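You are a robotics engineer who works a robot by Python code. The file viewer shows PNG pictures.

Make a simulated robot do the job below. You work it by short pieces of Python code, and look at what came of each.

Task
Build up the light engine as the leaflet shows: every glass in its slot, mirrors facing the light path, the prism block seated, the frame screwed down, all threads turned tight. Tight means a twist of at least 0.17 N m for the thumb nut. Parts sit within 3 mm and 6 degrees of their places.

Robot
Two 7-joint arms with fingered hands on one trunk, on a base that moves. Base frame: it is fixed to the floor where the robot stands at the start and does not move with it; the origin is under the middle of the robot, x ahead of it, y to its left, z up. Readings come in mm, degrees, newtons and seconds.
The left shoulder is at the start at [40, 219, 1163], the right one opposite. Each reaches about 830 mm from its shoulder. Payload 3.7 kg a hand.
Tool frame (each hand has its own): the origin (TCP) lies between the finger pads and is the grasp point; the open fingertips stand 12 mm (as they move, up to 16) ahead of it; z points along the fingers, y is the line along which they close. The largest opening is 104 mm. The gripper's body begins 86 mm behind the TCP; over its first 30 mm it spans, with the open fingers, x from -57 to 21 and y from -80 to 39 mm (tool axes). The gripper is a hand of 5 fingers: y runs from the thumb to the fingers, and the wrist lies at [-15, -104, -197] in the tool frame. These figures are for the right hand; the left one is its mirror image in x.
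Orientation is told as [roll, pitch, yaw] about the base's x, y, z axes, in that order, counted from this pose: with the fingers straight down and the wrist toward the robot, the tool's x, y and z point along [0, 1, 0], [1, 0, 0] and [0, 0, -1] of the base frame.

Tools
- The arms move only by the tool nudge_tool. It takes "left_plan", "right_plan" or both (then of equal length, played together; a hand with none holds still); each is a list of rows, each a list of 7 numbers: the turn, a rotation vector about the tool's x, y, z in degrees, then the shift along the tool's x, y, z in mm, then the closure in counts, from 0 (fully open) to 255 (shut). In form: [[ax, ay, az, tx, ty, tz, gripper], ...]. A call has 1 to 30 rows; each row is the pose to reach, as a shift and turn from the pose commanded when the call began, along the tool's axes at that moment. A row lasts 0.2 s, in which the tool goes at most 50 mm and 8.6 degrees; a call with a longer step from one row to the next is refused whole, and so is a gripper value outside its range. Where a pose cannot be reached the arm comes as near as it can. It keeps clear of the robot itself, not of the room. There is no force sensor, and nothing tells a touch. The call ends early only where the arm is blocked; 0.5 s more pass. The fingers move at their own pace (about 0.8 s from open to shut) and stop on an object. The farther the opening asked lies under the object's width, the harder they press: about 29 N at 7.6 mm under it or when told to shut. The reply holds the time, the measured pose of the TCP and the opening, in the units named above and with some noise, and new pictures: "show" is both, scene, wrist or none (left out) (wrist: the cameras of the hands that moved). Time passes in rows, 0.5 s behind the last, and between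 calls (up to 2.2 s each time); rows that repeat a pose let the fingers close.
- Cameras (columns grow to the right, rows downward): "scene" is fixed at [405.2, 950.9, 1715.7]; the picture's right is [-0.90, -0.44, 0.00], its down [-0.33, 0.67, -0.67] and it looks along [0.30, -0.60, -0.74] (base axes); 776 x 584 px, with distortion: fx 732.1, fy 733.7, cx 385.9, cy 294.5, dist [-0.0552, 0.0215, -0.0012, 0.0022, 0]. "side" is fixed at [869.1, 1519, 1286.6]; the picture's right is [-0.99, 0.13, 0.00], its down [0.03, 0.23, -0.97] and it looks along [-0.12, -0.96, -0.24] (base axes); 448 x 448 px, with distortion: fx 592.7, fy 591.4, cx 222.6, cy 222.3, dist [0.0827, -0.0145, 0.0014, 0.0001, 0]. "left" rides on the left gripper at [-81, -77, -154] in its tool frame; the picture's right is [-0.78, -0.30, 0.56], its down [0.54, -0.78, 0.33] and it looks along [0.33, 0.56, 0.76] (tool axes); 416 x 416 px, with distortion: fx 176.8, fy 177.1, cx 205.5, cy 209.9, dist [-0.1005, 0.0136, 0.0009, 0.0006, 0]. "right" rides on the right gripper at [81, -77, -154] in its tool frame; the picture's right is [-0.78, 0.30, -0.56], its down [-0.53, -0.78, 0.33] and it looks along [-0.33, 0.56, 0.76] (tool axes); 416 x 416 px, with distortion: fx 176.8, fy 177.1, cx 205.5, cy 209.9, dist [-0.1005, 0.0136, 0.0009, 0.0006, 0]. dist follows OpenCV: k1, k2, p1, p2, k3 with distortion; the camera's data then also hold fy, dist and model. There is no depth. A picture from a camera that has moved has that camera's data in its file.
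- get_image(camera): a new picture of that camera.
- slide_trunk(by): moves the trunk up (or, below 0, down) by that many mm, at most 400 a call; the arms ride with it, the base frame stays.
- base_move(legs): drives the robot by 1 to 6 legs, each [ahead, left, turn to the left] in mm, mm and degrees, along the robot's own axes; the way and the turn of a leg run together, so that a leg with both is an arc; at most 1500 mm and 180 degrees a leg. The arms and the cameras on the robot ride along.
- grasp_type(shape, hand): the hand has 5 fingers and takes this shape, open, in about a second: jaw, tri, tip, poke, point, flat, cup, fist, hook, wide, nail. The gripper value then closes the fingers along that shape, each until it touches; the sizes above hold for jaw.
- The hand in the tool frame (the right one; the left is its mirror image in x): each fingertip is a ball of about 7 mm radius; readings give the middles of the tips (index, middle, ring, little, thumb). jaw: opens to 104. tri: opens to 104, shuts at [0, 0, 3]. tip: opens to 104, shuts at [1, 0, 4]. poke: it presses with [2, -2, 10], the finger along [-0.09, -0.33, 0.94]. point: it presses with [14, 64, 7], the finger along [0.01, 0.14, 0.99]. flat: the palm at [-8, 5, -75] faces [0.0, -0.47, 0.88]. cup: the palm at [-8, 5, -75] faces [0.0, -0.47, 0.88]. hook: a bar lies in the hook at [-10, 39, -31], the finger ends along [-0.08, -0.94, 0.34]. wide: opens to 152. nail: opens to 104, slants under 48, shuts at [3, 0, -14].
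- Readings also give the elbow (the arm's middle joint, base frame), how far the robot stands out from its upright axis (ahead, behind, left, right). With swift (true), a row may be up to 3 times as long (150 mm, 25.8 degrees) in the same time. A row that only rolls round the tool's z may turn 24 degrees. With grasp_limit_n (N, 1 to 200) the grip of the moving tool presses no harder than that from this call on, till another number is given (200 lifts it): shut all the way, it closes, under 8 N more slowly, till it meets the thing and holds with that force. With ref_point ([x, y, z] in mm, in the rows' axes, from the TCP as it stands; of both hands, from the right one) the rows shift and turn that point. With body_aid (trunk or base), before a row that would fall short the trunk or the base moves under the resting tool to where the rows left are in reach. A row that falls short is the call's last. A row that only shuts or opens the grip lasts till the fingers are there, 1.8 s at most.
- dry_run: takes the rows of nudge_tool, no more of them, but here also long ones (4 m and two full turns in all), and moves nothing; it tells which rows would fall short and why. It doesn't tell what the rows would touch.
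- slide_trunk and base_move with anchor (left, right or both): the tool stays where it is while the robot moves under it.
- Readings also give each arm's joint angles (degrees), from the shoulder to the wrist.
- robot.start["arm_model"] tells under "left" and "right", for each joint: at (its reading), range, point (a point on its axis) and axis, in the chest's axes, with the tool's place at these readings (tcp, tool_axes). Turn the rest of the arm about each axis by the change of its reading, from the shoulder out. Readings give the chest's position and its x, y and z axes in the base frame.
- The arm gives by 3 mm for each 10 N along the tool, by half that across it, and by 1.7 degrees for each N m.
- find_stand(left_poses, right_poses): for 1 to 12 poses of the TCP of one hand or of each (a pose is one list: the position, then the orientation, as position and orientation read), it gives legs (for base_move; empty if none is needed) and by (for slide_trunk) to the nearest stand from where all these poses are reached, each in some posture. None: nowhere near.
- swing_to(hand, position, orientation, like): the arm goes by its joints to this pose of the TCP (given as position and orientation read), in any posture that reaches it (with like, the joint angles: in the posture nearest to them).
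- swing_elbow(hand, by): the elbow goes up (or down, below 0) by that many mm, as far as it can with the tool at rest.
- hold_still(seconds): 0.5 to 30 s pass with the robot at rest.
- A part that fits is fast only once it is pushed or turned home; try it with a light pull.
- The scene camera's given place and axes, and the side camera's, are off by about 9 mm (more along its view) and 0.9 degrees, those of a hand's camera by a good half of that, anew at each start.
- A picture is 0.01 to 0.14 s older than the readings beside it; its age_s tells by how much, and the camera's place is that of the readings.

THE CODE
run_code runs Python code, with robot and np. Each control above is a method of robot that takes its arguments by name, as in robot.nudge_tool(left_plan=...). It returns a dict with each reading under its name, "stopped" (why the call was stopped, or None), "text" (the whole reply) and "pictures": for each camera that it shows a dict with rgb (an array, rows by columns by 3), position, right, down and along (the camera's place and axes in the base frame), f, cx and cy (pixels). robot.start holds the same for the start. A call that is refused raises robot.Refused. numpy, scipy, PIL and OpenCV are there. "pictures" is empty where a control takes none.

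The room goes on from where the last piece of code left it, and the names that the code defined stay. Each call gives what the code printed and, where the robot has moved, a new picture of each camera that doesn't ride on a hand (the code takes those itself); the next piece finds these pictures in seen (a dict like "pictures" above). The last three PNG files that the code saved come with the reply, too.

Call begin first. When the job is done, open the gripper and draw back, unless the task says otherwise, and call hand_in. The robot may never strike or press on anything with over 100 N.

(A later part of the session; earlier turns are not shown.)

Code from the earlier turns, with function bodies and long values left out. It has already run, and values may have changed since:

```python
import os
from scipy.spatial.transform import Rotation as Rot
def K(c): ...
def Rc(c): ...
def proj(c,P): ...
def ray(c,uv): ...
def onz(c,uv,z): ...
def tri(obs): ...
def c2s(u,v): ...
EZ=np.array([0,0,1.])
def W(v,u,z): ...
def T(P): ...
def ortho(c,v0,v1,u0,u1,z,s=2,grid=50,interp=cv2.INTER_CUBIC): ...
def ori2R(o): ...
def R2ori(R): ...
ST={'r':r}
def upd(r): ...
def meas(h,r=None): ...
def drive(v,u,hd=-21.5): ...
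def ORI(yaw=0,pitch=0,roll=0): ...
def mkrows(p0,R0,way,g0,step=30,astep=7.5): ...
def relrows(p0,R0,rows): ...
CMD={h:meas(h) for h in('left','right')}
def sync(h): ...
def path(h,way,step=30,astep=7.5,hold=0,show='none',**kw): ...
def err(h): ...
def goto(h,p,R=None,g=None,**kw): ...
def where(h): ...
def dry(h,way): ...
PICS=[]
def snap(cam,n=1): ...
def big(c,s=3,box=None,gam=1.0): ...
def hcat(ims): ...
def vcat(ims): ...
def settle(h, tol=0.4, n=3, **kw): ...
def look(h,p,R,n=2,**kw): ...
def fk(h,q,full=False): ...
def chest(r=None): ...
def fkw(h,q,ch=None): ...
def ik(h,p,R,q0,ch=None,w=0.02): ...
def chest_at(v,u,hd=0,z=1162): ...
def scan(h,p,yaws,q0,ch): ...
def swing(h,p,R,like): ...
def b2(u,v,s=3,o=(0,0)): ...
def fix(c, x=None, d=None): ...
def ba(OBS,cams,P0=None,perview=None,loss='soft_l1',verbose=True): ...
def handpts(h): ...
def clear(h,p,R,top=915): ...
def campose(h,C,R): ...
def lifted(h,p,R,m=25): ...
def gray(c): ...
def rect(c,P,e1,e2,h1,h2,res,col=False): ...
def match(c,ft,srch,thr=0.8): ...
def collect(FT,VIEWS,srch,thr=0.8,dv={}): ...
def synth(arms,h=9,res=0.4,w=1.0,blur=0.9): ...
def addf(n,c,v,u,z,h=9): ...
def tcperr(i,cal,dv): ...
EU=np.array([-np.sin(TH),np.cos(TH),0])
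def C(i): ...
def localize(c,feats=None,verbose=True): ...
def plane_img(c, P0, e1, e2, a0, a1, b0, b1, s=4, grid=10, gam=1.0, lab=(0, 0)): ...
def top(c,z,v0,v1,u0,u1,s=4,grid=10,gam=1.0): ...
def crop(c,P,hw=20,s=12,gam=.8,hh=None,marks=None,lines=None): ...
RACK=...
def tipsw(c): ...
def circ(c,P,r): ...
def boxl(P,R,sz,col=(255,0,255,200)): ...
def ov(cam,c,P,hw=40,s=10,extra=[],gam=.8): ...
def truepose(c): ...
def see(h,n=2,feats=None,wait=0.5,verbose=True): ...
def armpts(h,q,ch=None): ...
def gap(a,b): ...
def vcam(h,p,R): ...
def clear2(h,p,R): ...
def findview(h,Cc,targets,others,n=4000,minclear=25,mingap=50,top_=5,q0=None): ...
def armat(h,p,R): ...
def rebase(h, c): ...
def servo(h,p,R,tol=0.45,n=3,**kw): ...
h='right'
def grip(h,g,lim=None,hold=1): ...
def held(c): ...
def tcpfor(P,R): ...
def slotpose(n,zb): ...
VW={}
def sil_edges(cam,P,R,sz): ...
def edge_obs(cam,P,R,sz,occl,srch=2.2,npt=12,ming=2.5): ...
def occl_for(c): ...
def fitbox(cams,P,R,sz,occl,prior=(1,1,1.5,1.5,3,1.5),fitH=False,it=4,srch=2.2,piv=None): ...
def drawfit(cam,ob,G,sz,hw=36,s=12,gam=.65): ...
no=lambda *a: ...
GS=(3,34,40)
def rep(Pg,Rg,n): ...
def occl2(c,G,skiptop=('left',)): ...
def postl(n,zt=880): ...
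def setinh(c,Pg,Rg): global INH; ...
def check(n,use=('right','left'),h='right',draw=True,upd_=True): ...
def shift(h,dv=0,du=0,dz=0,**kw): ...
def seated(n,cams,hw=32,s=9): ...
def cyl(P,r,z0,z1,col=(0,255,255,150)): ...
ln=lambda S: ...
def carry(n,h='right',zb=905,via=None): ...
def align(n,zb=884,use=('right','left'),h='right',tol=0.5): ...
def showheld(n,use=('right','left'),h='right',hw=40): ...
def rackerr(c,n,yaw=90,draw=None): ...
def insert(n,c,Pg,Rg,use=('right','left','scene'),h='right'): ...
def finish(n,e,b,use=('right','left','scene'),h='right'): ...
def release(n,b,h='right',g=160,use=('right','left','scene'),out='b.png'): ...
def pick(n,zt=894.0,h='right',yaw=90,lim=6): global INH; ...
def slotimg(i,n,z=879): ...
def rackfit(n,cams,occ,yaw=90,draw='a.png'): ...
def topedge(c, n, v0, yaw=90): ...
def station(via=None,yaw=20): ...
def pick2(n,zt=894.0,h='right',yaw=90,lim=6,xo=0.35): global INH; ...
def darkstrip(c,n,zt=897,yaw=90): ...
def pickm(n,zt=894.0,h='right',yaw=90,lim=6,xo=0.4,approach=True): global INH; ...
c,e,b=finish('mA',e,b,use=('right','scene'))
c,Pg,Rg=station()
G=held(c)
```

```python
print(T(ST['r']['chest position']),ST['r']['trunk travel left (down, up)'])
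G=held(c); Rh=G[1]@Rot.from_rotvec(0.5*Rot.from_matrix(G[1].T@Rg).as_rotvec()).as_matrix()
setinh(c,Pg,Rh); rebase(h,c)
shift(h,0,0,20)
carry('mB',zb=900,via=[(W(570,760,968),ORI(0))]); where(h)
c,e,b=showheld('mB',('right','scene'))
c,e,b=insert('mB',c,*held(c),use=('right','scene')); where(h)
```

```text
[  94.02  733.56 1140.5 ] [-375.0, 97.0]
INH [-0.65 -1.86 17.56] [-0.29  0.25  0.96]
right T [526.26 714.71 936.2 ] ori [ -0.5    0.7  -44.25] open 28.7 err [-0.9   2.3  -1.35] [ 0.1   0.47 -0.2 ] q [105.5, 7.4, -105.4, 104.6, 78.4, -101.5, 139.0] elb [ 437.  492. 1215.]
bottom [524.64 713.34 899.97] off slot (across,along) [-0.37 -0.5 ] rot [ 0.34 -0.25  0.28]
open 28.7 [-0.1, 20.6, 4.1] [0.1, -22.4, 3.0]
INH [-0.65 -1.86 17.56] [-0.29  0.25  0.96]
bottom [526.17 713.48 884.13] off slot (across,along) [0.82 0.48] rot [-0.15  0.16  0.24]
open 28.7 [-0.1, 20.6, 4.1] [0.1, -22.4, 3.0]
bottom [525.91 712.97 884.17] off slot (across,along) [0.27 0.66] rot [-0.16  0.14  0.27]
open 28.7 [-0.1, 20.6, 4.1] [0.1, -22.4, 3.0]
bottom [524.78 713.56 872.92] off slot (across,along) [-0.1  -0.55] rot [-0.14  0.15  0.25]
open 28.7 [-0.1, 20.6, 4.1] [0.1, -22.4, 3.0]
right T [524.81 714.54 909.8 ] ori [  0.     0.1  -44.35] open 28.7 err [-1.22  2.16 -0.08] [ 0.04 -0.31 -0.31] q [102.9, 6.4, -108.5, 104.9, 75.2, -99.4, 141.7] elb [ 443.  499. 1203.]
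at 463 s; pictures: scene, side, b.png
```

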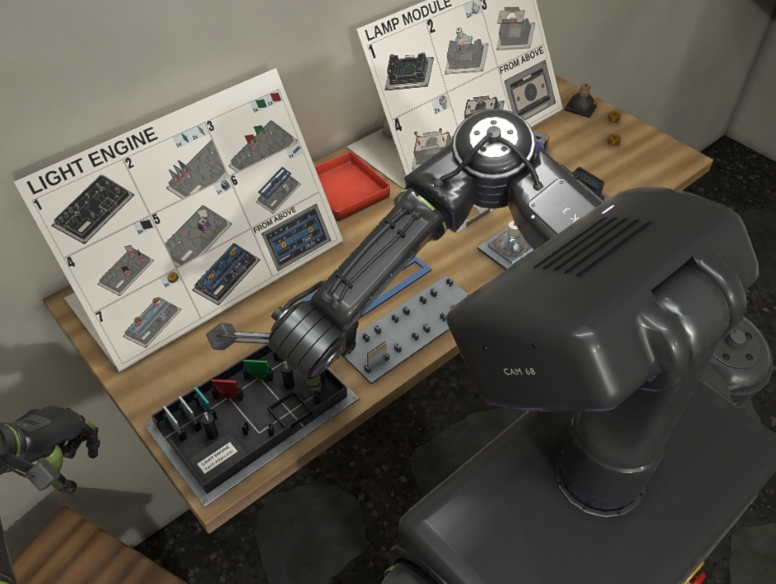

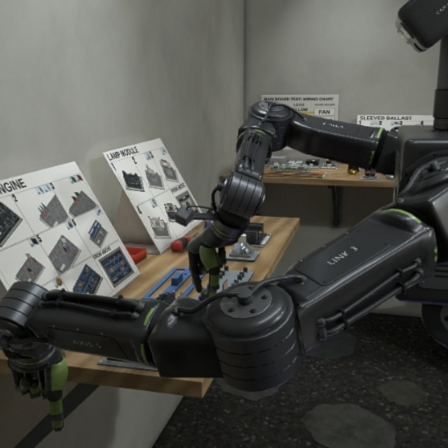

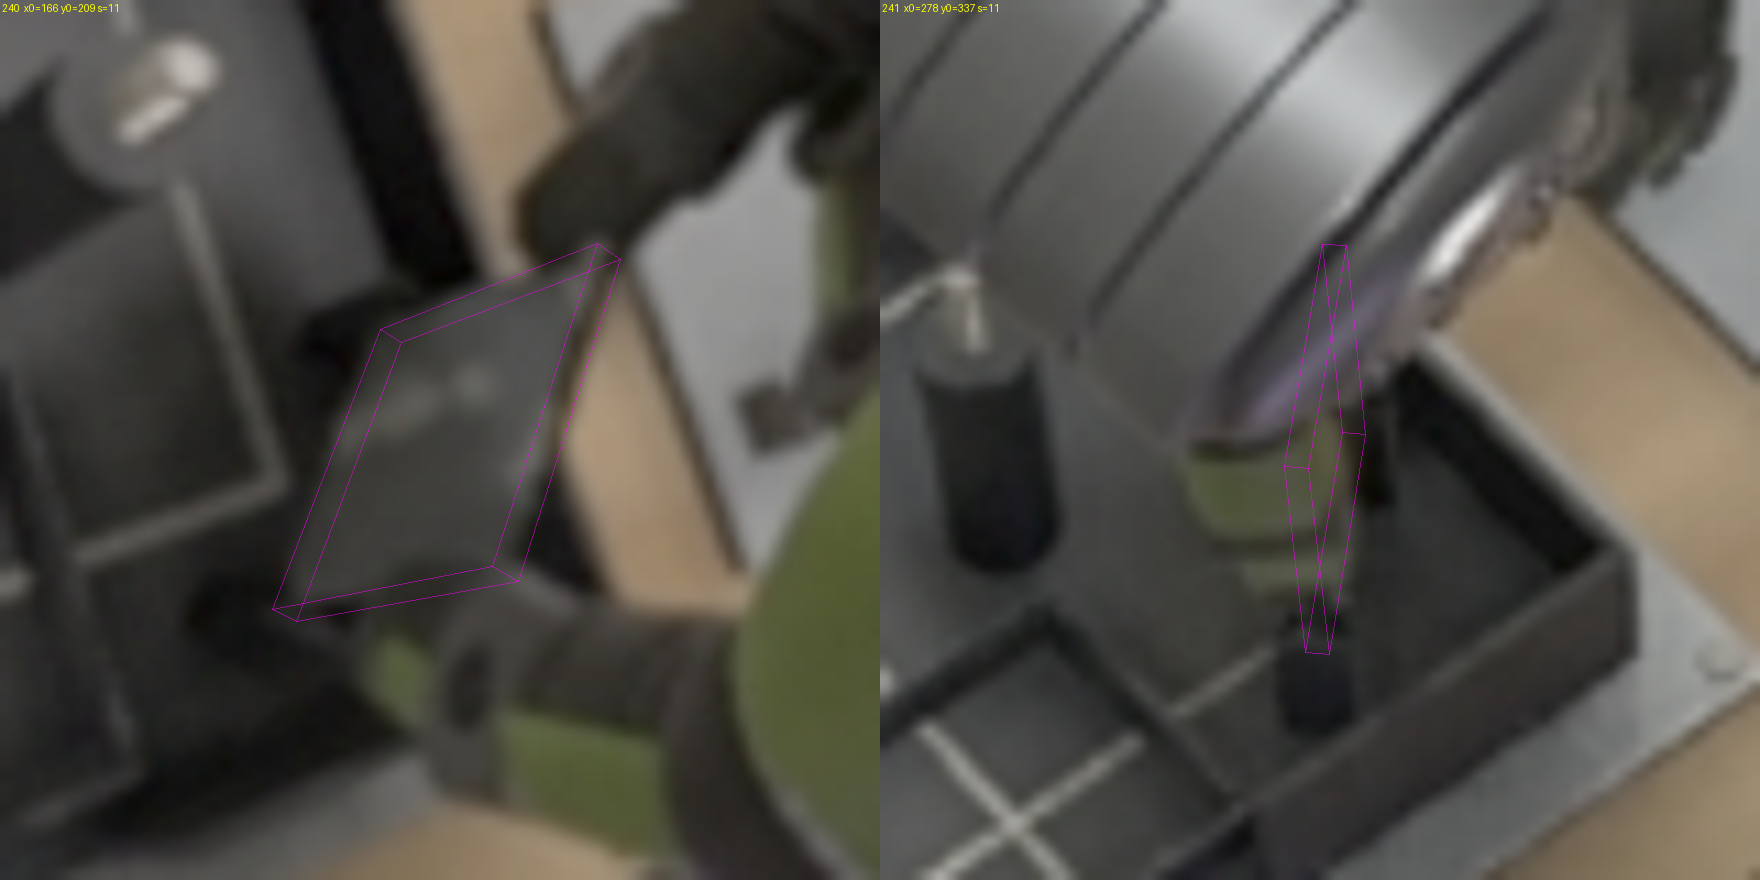

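```python
c,e,b=finish('mB',e,b,use=('right',))
release('mB',b,use=('right',))
path(h,[(W(525,600,990),ORI(0)),(W(520,380,1020),ORI(30))]); where(h)
sc=fix(snap('scene',4)); seated('mB',[sc],40,10).save('c.png')
print(dry('left',[(W(660,1080,830),CMD['left'][1]),(W(620,1080,990),ORI(-60)),(W(510,620,965),ORI(-90)),(W(510,620,894),ORI(-90)),(W(510,620,965),ORI(-90)),(W(540,760,968),ORI(-20)),(W(525,817,968),ORI(45)),(W(525,817,895),ORI(45))]))
ch=chest()
for p,y in((W(510,620,894),-90),(W(525,817,895),45)):
    q,e_=ik('left',p,ORI(y),[90,20,-95,95,70,-80,40]); print(q.round(0),e_)
```

```text
bottom [525.38 712.9  859.33] off slot (across,along) [-0.15  0.33] rot [-0.09  0.1   0.32]
open 28.8 [-0.1, 20.6, 4.1] [-0.5, -23.0, 2.2]
grip 160 38.6 [0.3, 26.8, 3.8] [-0.6, -28.1, 3.0]
right T [ 518.48  378.6  1015.9 ] ori [ 0.1  -0.7  29.95] open 38.6 err [-1.52 -1.4  -4.1 ] [ 0.44 -0.56 -0.05] q [116.9, 86.7, -103.3, 113.9, 98.5, -64.1, -2.2] elb [ 168.  196. 1151.]
every row is in reach
left fingertips at the last pose, as now bent (base frame): [[819.0, 564.0, 891.0], [788.0, 561.0, 942.0], [779.0, 574.0, 950.0], [774.0, 584.0, 957.0], [769.0, 543.0, 892.0]]
[ 76.  14. -81.  91.  86. -60. -16.] 0.011251301170232531
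[  86.   22.  -95.  114.   58. -112.  133.] 0.014354894566103988
at 474 s; pictures: scene, side, a.png, b.png, c.png
```

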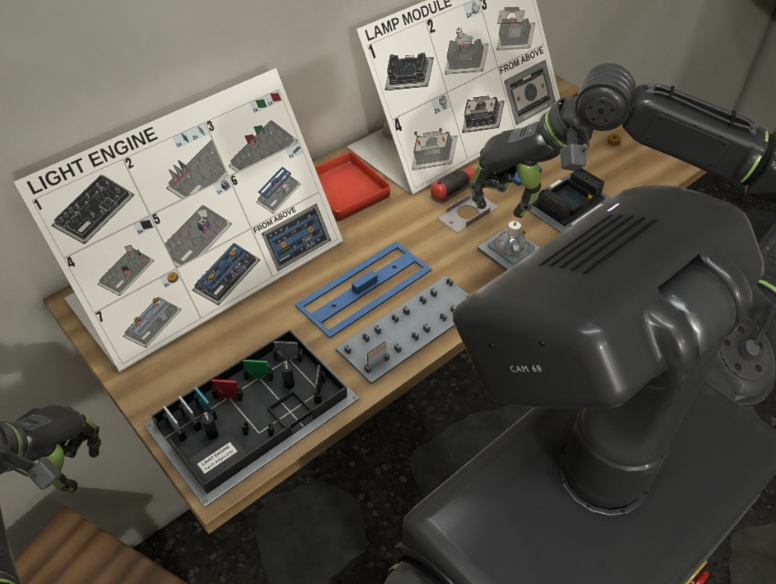

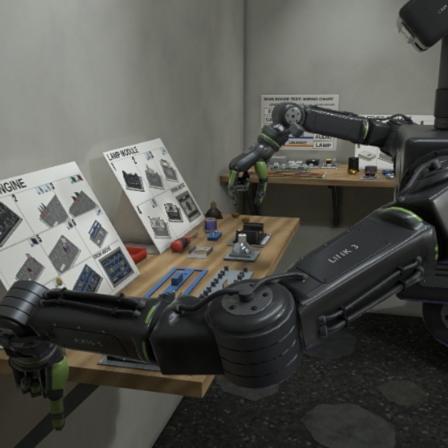

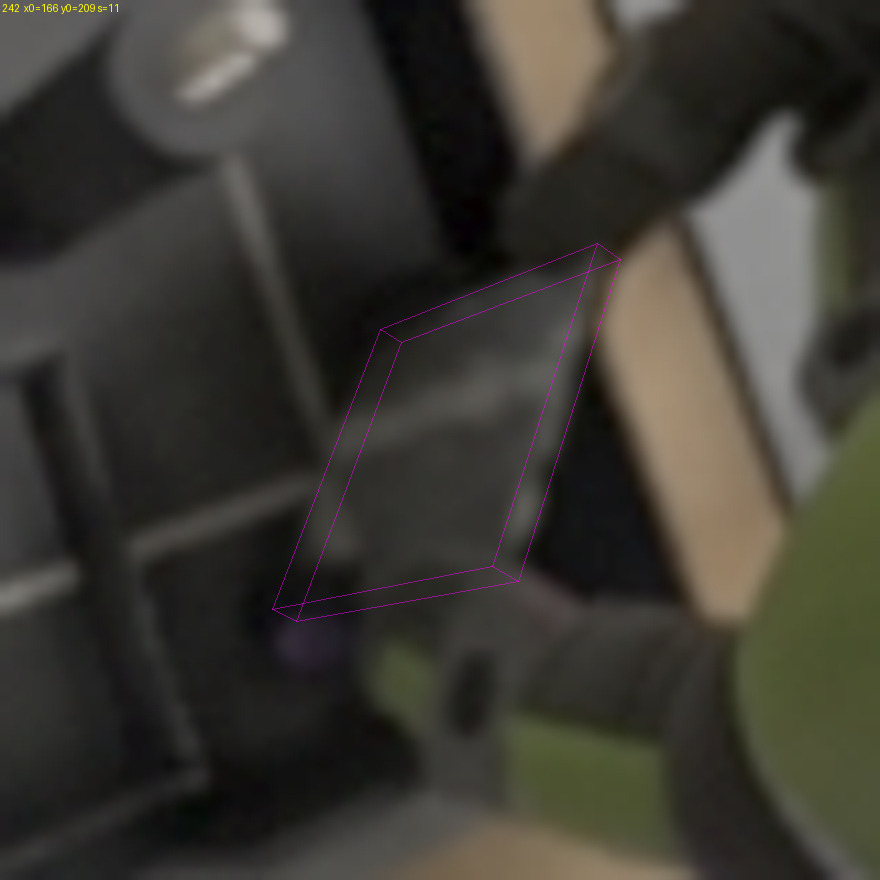

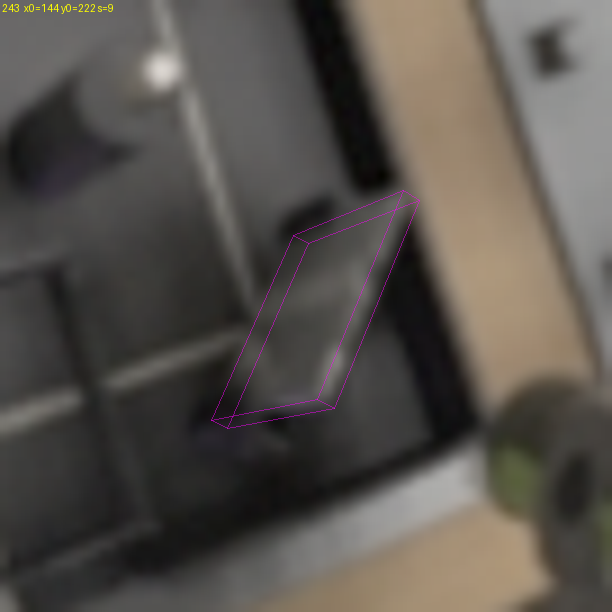

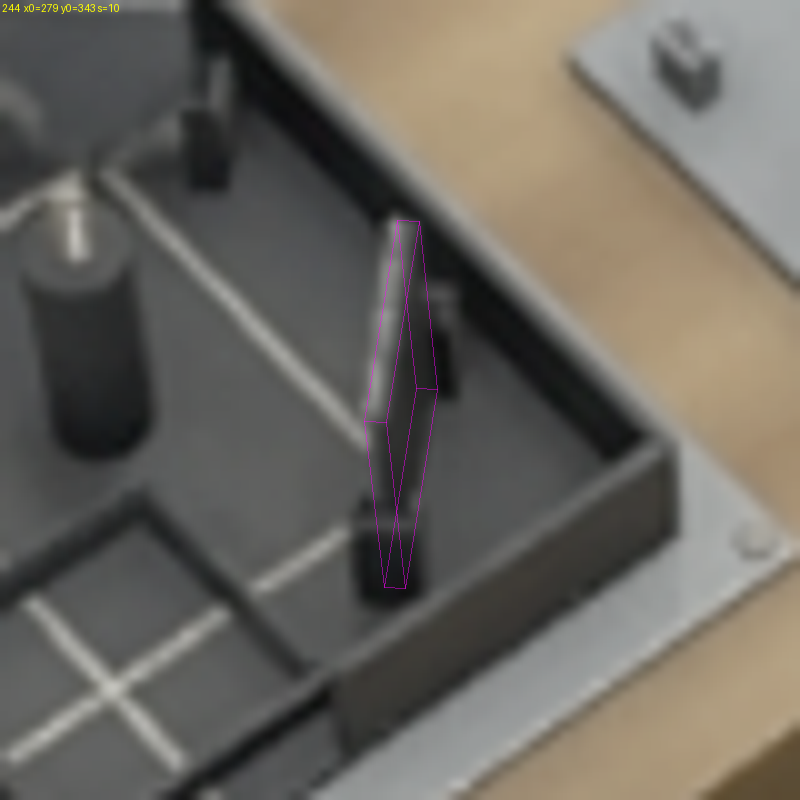

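```python
sync('left')
path('left',[(W(660,1085,830),CMD['left'][1]),(W(620,1085,990),ORI(-60),135),(W(510,700,990),ORI(-90),135),(W(509.7,619.2,945),ORI(-90),135)],step=30)
grip('left',156,None,3)
cl=see('left',3); rebase('left',cl); where('left'); print(cl['tips'][0],cl['tips'][4],darkstrip(cl,'m1'))
ov(cl,cl,W(510,620,915),45,10,boxl(W(*RACK['m1'],877),ORI(-90),GS,(255,0,255,120))).save('a.png')
oth=[armat('left',W(510,620,z),ORI(-90)) for z in(894,965)]
tg=[W(510,600,930),W(510,640,860),W(510,600,860)]
for Cc in ((510,470,1030),(510,450,1060),(490,480,1000),(420,520,980),(510,420,1080)):
    print(Cc); VW[Cc]=findview('right',W(*Cc),tg,oth,top_=2,mingap=40,q0=[85,60,-87,100,80,-60,20])
```

```text
grip 156 38.4 [0.5, 27.2, 4.7] [-0.2, -28.0, 2.8]
pic 245 left true [512.4  618.8  944.87] minus cmd [ 2.7  -0.4  -0.13] [0.19 0.13 0.29] open 38.5
left T [511.57 618.93 942.9 ] ori [ -0.1    0.   -89.75] open 38.5 err [-0.83  0.12 -1.97] [-0.19 -0.04 -0.04] q [77.4, 11.8, -73.0, 91.6, 86.5, -68.4, -14.3] elb [ 436.  996. 1076.]
[0.5, 27.2, 4.7] [-0.2, -28.0, 2.8] [np.float64(510.2), np.float64(510.6)]
(510, 470, 1030)
[ 87.  -8. -39.] [675. 546. 973.] clear 42 gap 41 uv [62. 70.] [ 75.  56. -73.  98.  96. -39. -63.]
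1 cands
(510, 450, 1060)
[ 69.  -4. -23.] [666. 480. 955.] clear 25 gap 83 uv [61. 77.] [ 81.  59. -78.  93.  94. -50. -44.]
[ 68.  -5. -26.] [672. 476. 963.] clear 33 gap 83 uv [48. 66.] [ 82.  60. -79.  95.  92. -47. -43.]
45 cands
(490, 480, 1000)
0 cands
(420, 520, 980)
0 cands
(510, 420, 1080)
[ 62.   0. -17.] [654. 430. 956.] clear 27 gap 117 uv [69. 67.] [ 83.  61. -78.  90.  96. -57. -42.]
[ 66.   0. -19.] [656. 439. 960.] clear 31 gap 117 uv [79. 69.] [ 83.  61. -77.  90.  97. -58. -46.]
153 cands
at 482 s; pictures: scene, side, a.png
```

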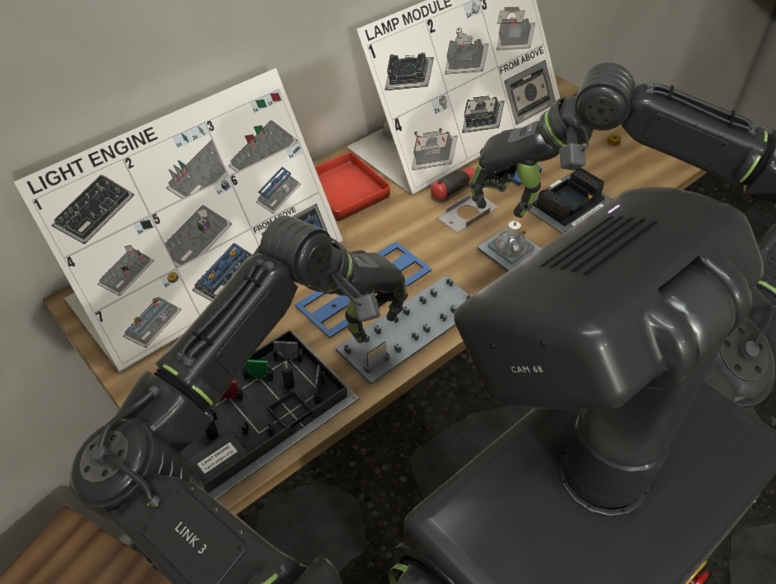

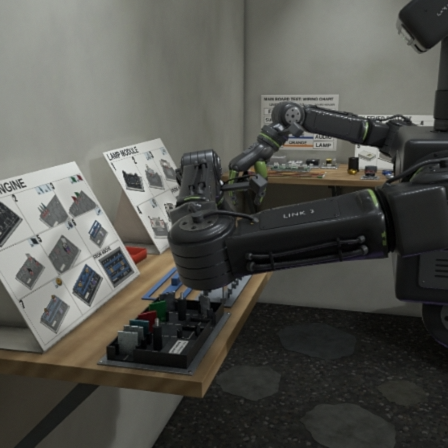

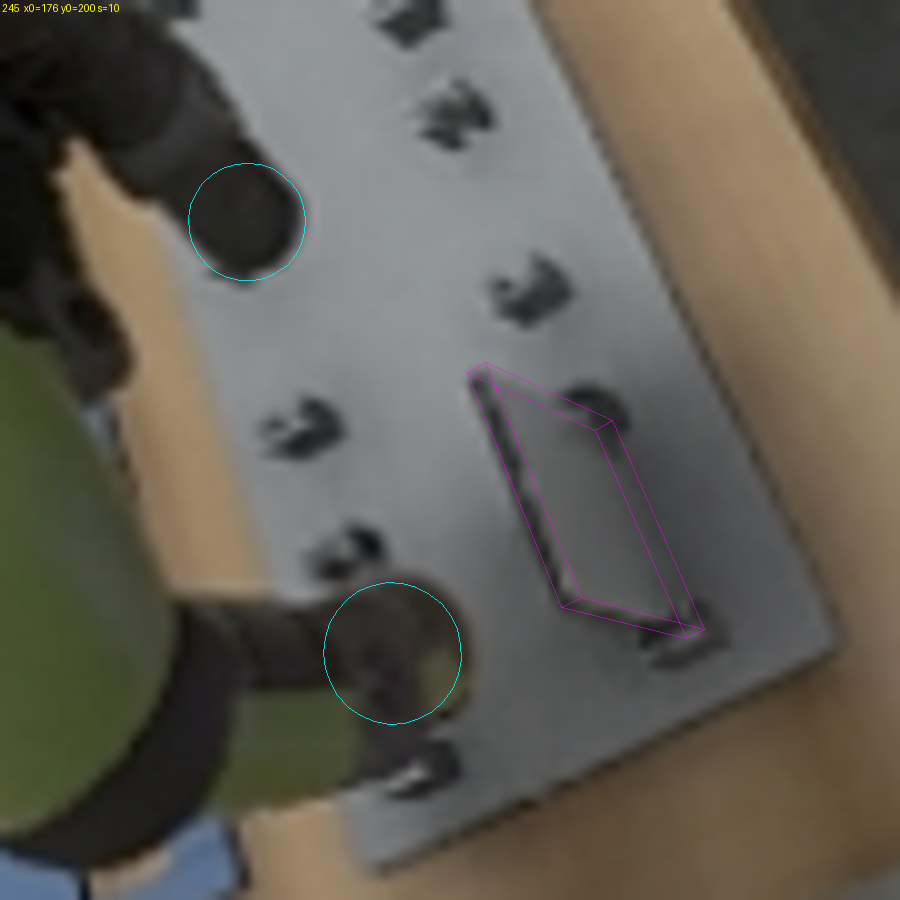

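```python
pv,Rv,qv=VW[(510,450,1060)][1]
path('right',[(pv+EZ*50-EU*40,Rv),(pv,Rv)],step=25); where('right')
h='left'
goto(h,W(509.7,619.2,918),ORI(-90),step=10)
c=pickm('m1',h='left',yaw=-90,approach=False)
cr=see('right',3,wait=0); sc=fix(snap('scene',3)); G=held(c)
hcat([ov(x,c,G[0],40,11,boxl(*G,GS,(255,0,255,120))) for x in(cr,sc)]).save('b.png')
```

```text
right T [670.23 476.56 961.6 ] ori [-25.7   -5.1   67.45] open 38.6 err [-1.44  0.67 -1.45] [ 0.25 -0.16 -0.2 ] q [102.4, 60.5, -107.3, 95.9, 102.5, -34.9, -44.8] elb [ 303.  245. 1174.]
pic 247 left true [510.26 618.28 909.78] minus cmd [ 0.56 -0.72 -0.22] [ 0.06 -0.03 -0.27] open 38.5
pic 248 left true [510.49 620.34 893.68] minus cmd [ 0.39  1.14 -0.32] [0.05 0.01 0.22] open 38.5
top [510.2 510.4] e [ 0.54  1.14 -0.32] [0.5, 27.2, 4.7] [-0.2, -28.0, 2.8]
pic 249 left true [510.01 618.81 894.62] minus cmd [0.34 0.52 0.36] [-0.03 -0.01  0.17] open 38.5
top [510.3 510.7] e [-0.14 -0.39  0.62] [0.5, 27.2, 4.7] [-0.2, -28.0, 2.8]
grip 255 29.5 [0.7, 22.3, 3.9] [0.4, -21.7, 2.8]
pic 250 left true [510.   619.35 894.81] minus cmd [0.33 1.06 0.56] [ 0.01 -0.01  0.17] open 29.5
INH [-0.25 -0.95 17.81]
pic 251 left true [509.86 619.19 900.36] minus cmd [0.18 0.9  0.1 ] [-0.02  0.01  0.19] open 29.5
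[-0.8, 23.1, 4.2] [0.4, -21.7, 2.8]
pic 252 right true [671.28 476.12 963.6 ] minus cmd [-0.39  0.23  0.55] [ 0.39 -0.11 -0.15] open 38.6
at 495 s; pictures: scene, side, c.png, a.png, b.png
```

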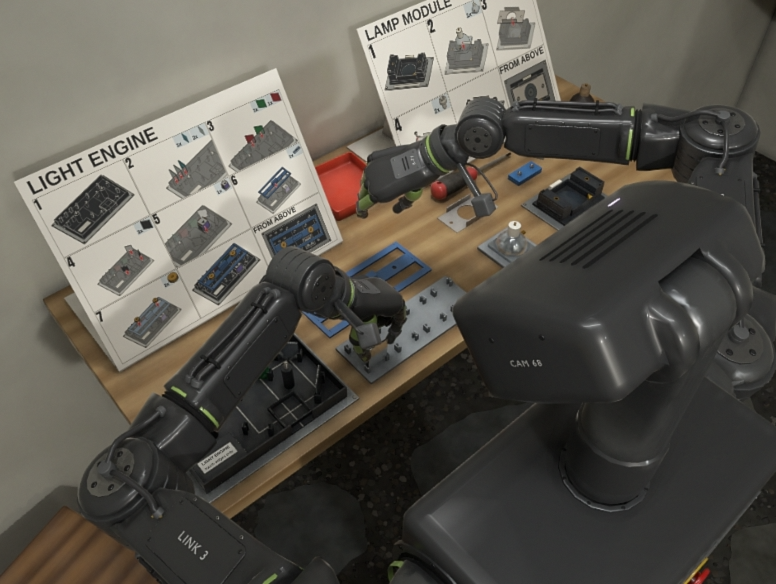

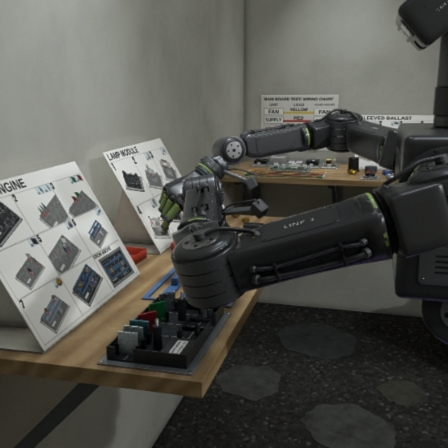

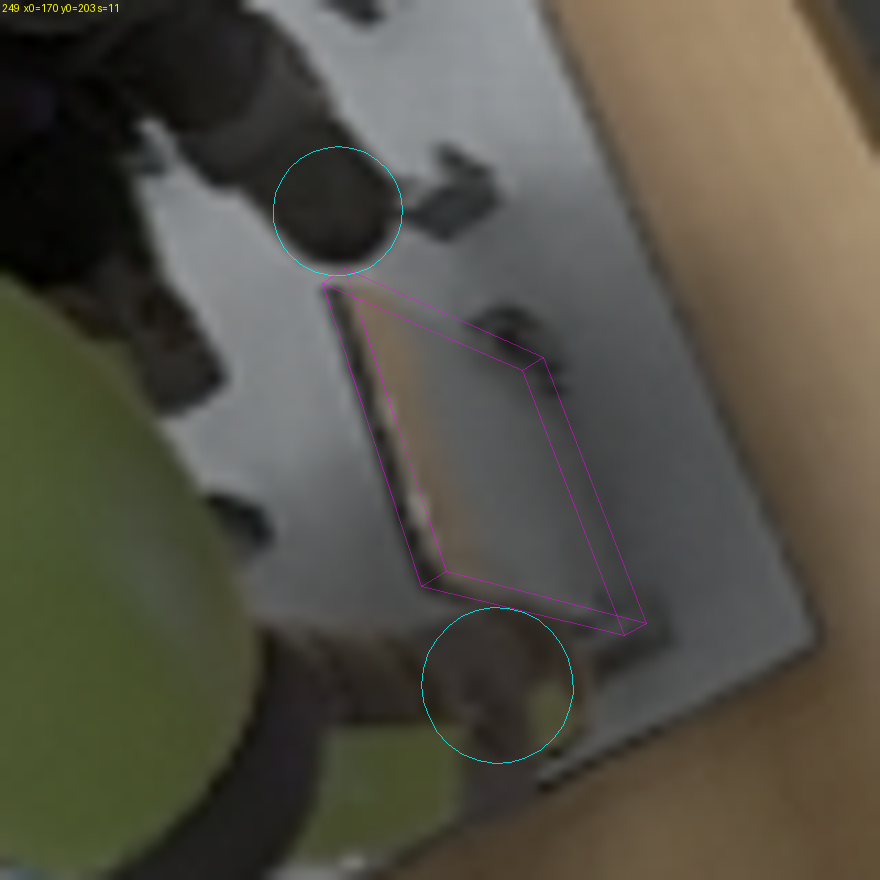

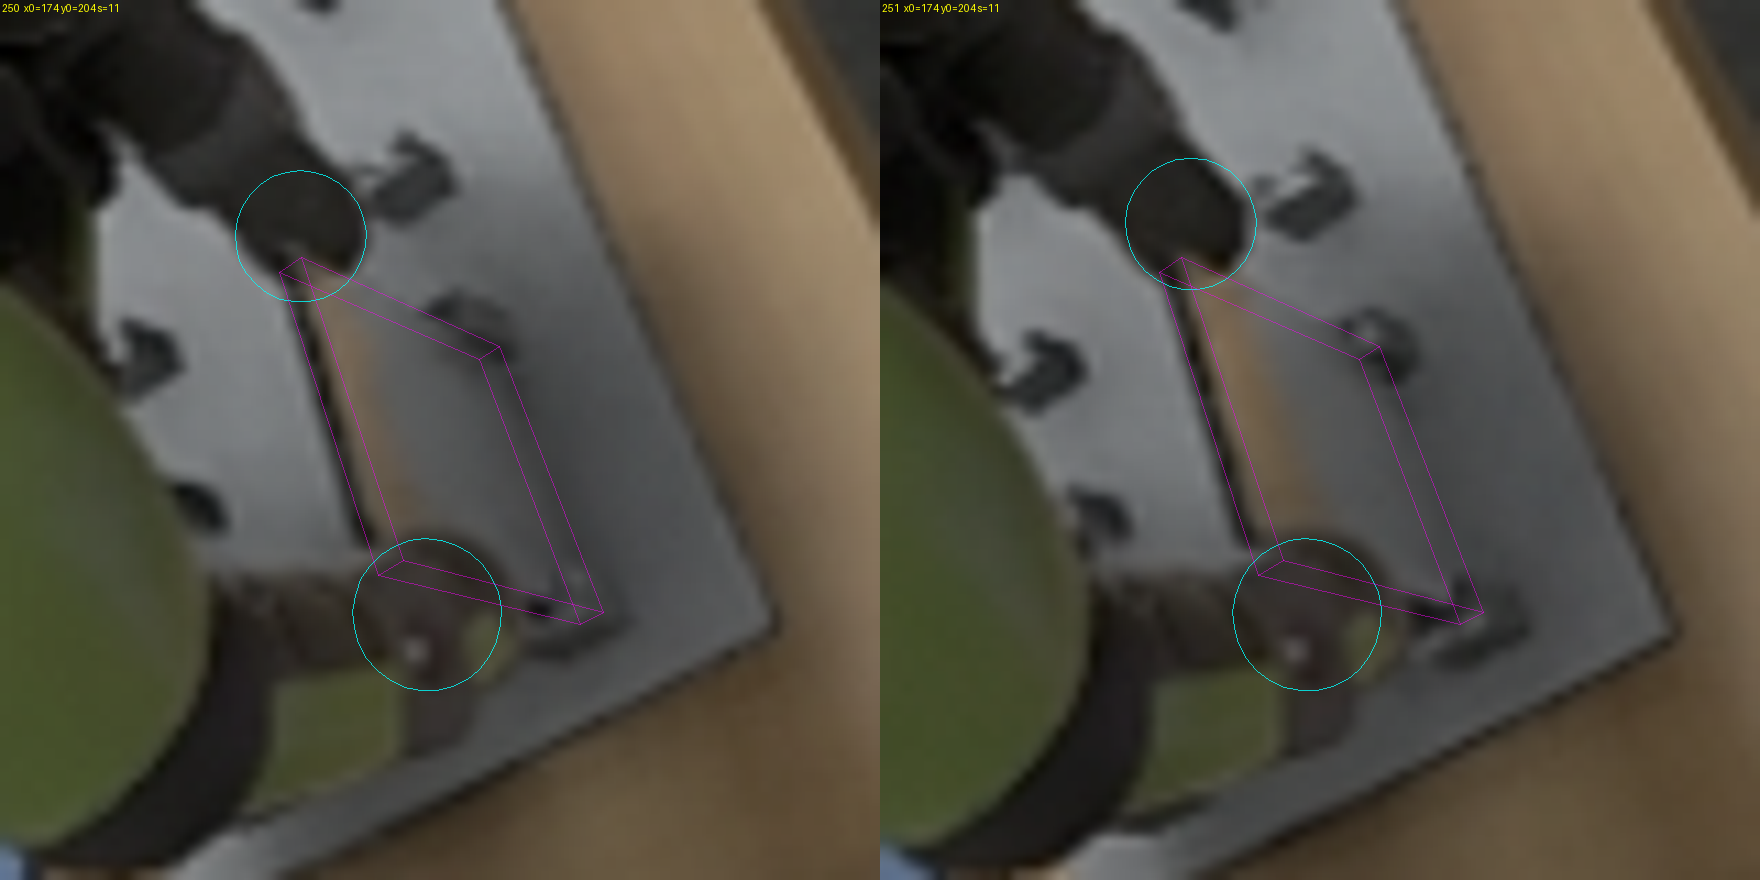

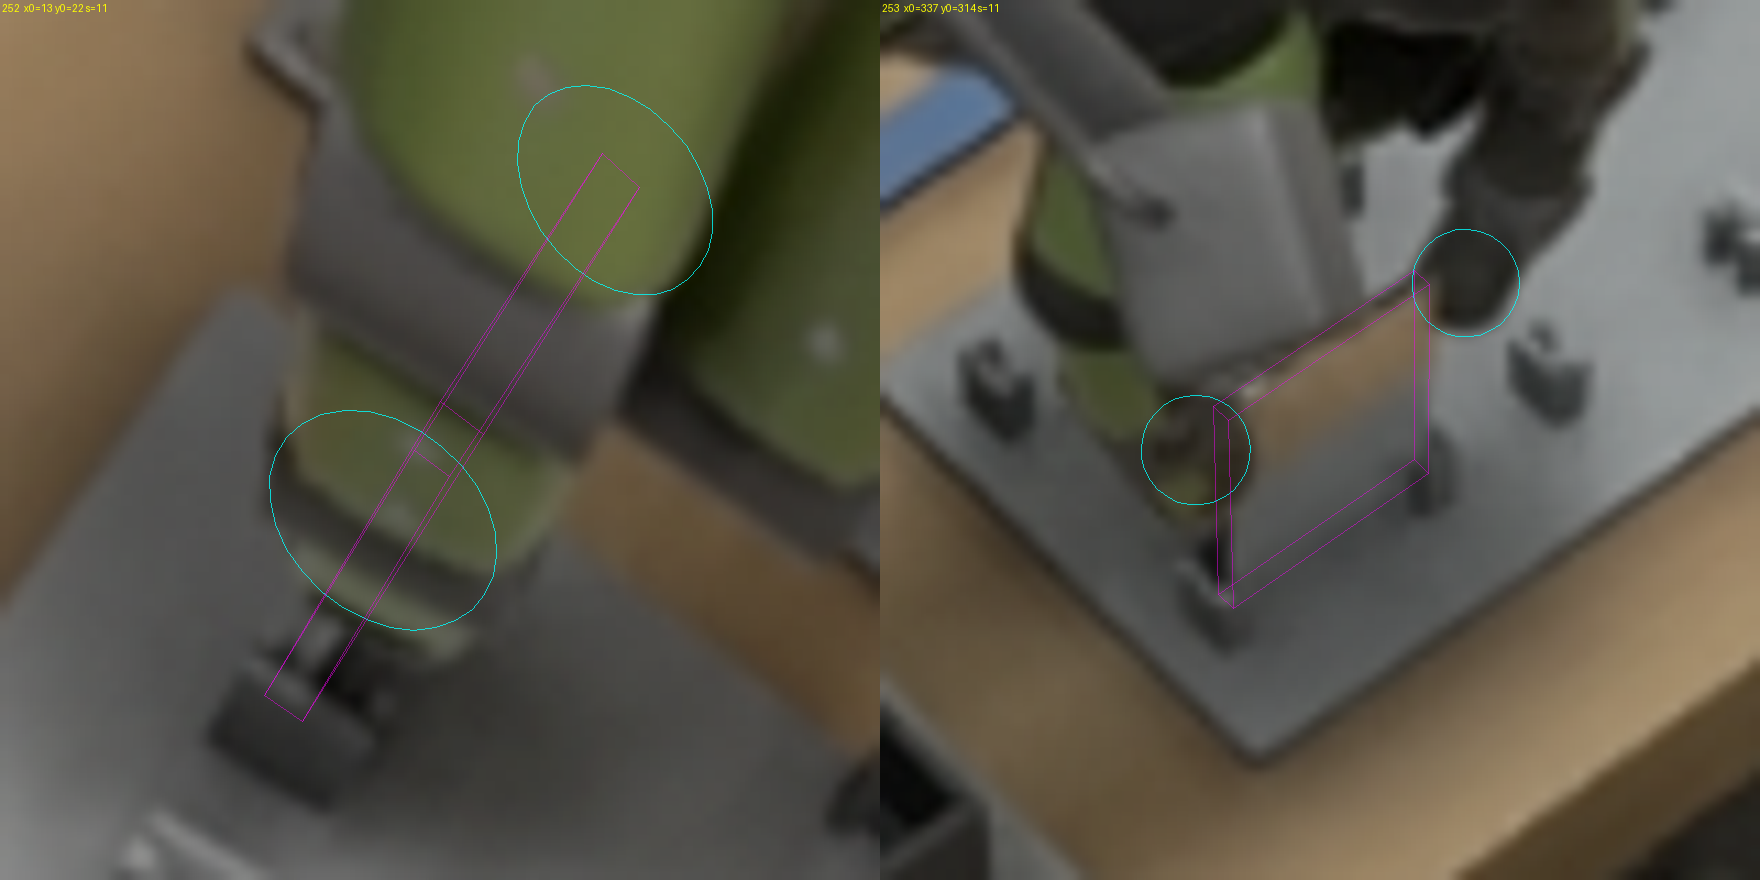

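```python
import inspect
shift(h,0,0,14,step=3); shift(h,0,0,52,step=12)
c=see(h,3,verbose=False); G=held(c); rep(*G,'mC')
cr=see('right',3,wait=0,verbose=False); cs=fix(snap('scene',3))
print(ST['r'][h+'_opening'])
hcat([crop(cam,G[0],40,8,.65,lines=boxl(*G,GS,(255,0,255,120))) for cam in (c,cr,cs)]).save('a.png')
```

```text
bottom [509.75 619.4  927.59] off slot (across,along) [-128.94 -150.85] rot [ -0.03   0.02 134.98]
30.8
at 498 s; pictures: scene, side, a.png
```

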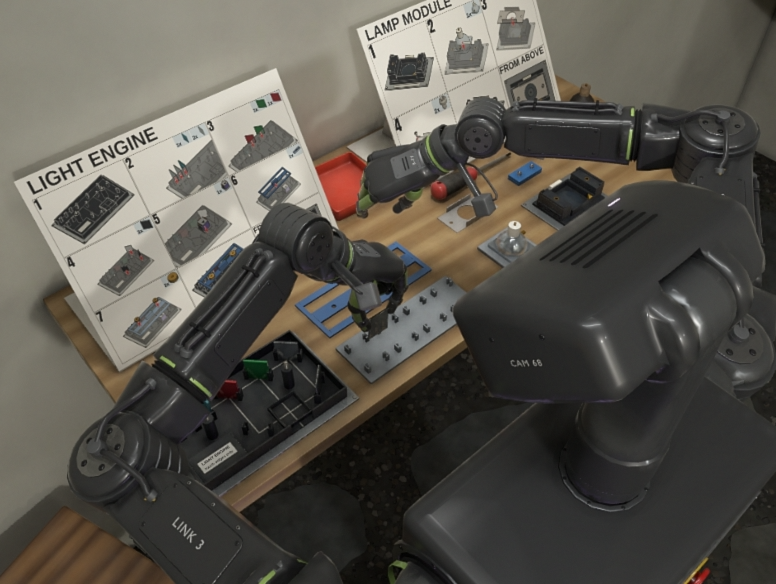

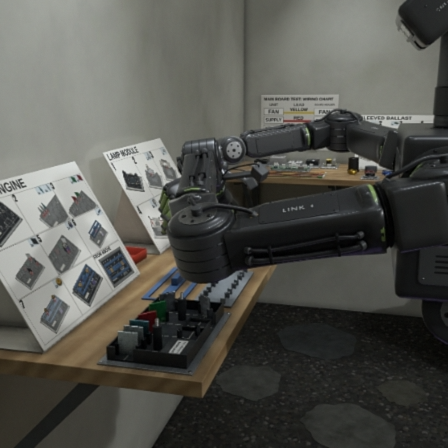

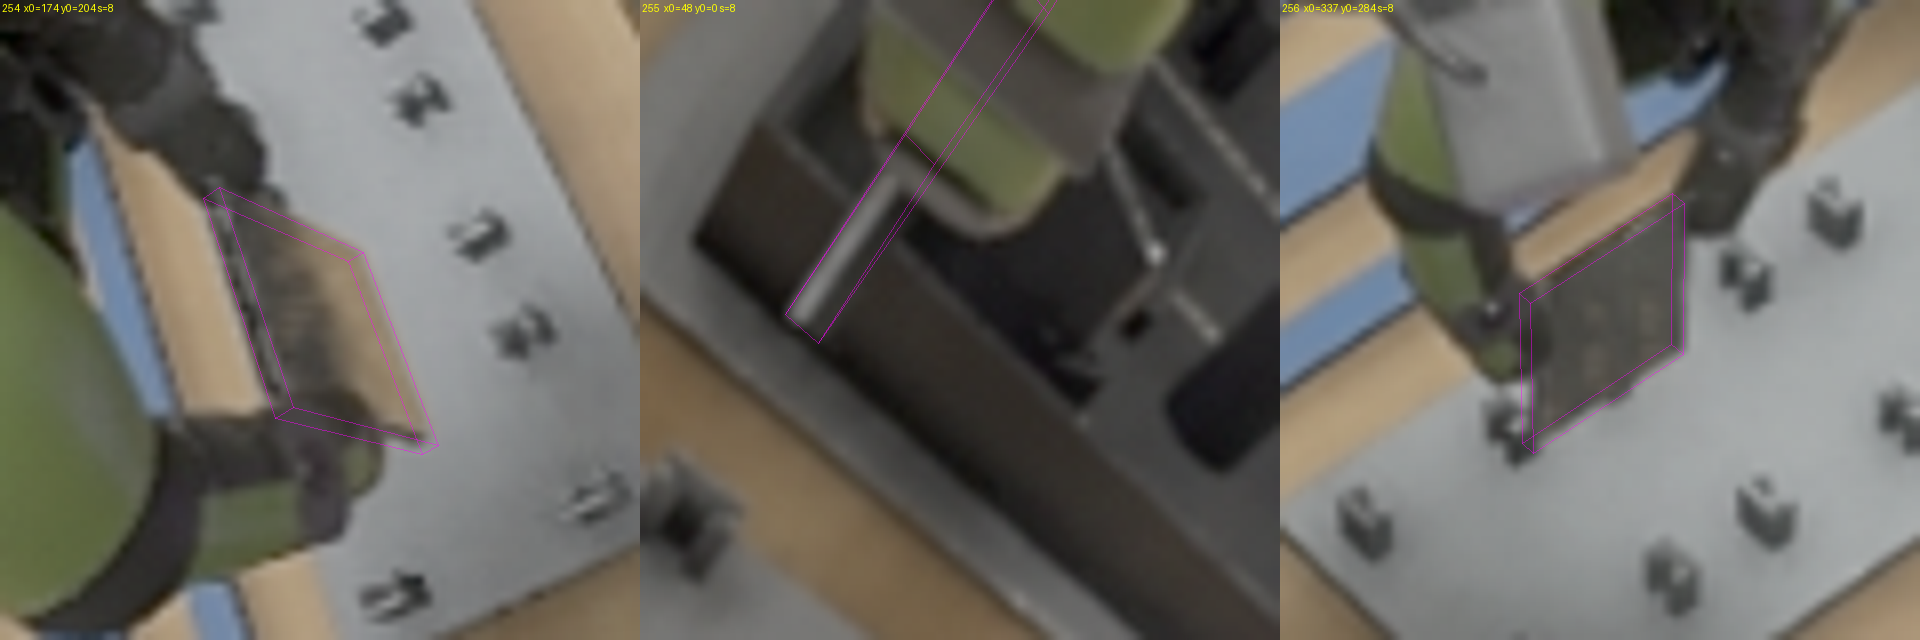

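```python
via=[(W(515,700,968),ORI(-60)),(W(530,770,968),ORI(-10))]
print(dry(h,via+[tcpfor(*slotpose('mC',928))]))
carry('mC',h='left',zb=900,via=via)
c,e,b=showheld('mC',('left','right','scene'),h='left'); print(e,b)
```

```text
every row is in reach
left fingertips at the last pose, as now bent (base frame): [[818.0, 567.0, 960.0], [791.0, 566.0, 1023.0], [783.0, 580.0, 1030.0], [778.0, 591.0, 1034.0], [778.0, 549.0, 961.0]]
bottom [524.96 816.78 899.32] off slot (across,along) [-0.13 -0.52] rot [ 0.12 -0.07 -0.09]
open 31.6 [-0.4, 22.4, 3.1] [-0.8, -21.8, 2.6]
[0.28 0.46] [524.96 816.78 899.32]
at 506 s; pictures: scene, side, a.png
```

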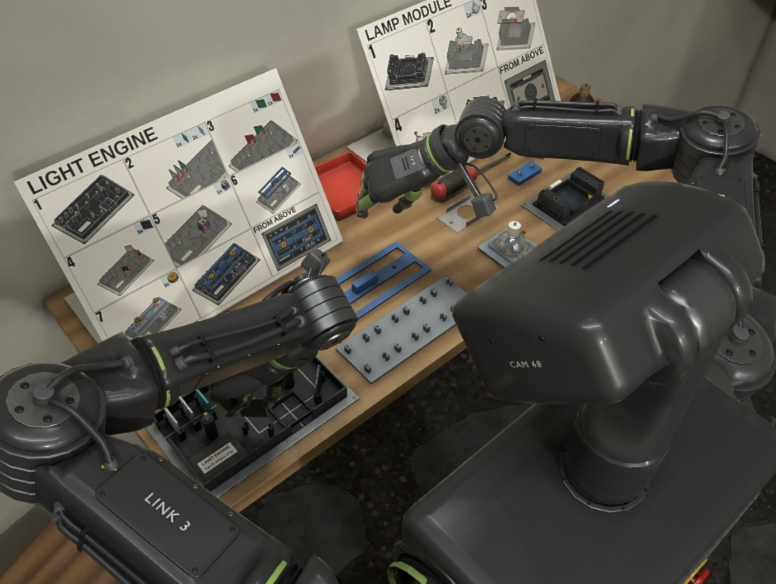

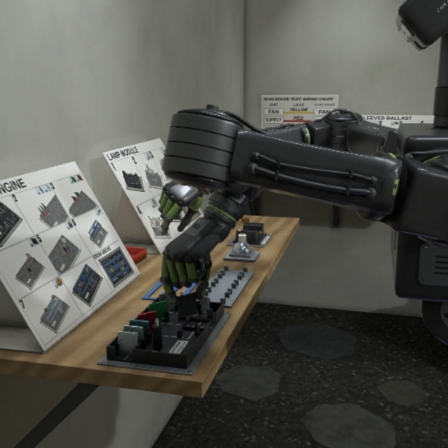

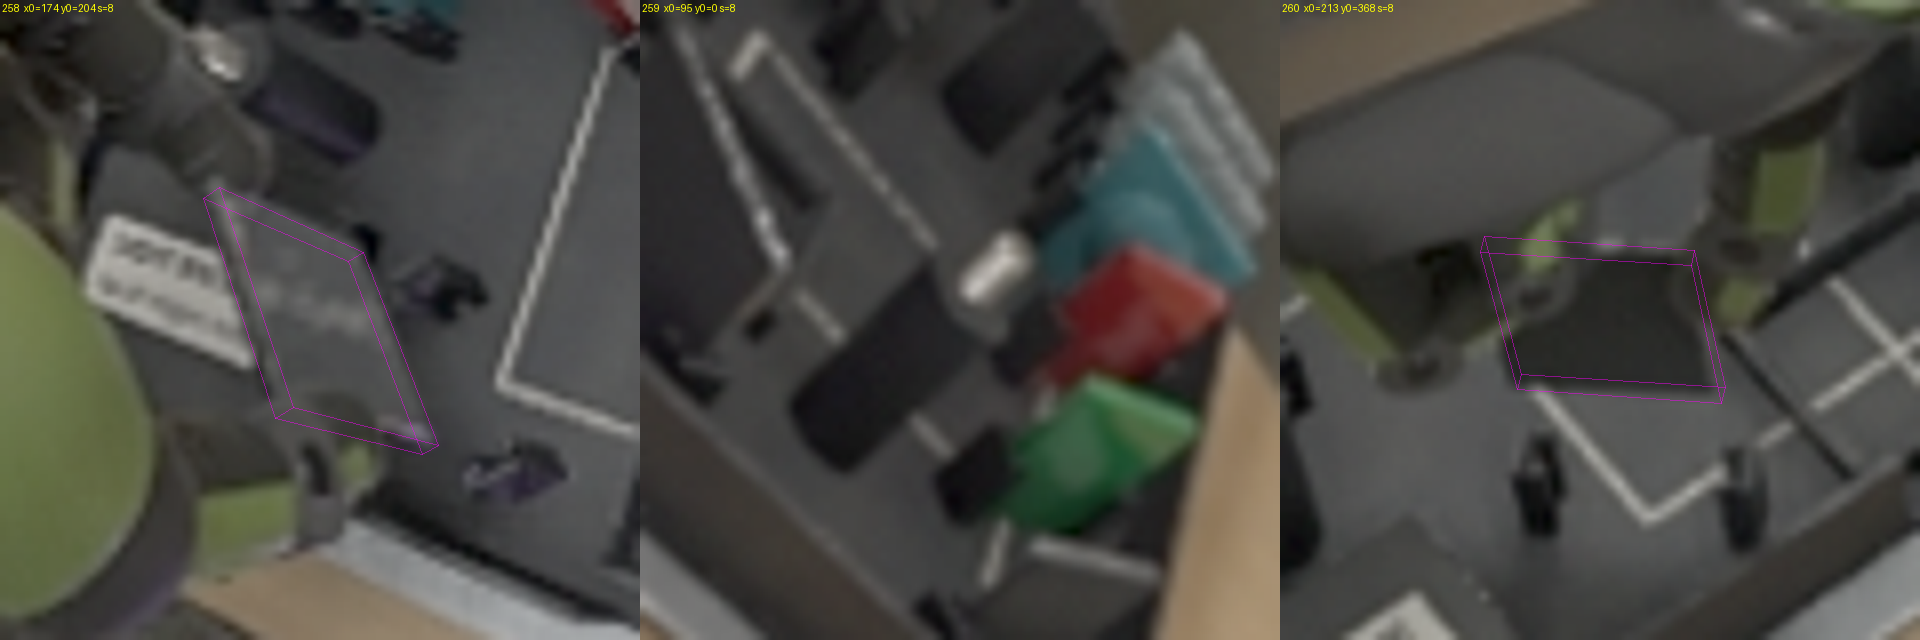

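```python
c,e,b=insert('mC',c,*held(c),use=('left','scene'),h='left'); print(e,b)
```

```text
INH [-0.25 -0.95 17.81] [-0.01 -0.01  0.17]
bottom [525.54 817.68 883.15] off slot (across,along) [0.1  0.53] rot [ 0.15 -0.17 -0.04]
open 31.6 [-0.4, 22.4, 3.1] [-0.8, -21.8, 2.6]
bottom [525.65 817.17 872.6 ] off slot (across,along) [-0.34  0.24] rot [-0.42 -0.04 -0.  ]
open 31.7 [-0.4, 22.4, 3.1] [-0.8, -21.8, 2.6]
[-0.41  0.07] [525.65 817.17 872.6 ]
at 510 s; pictures: scene, side, b.png
```

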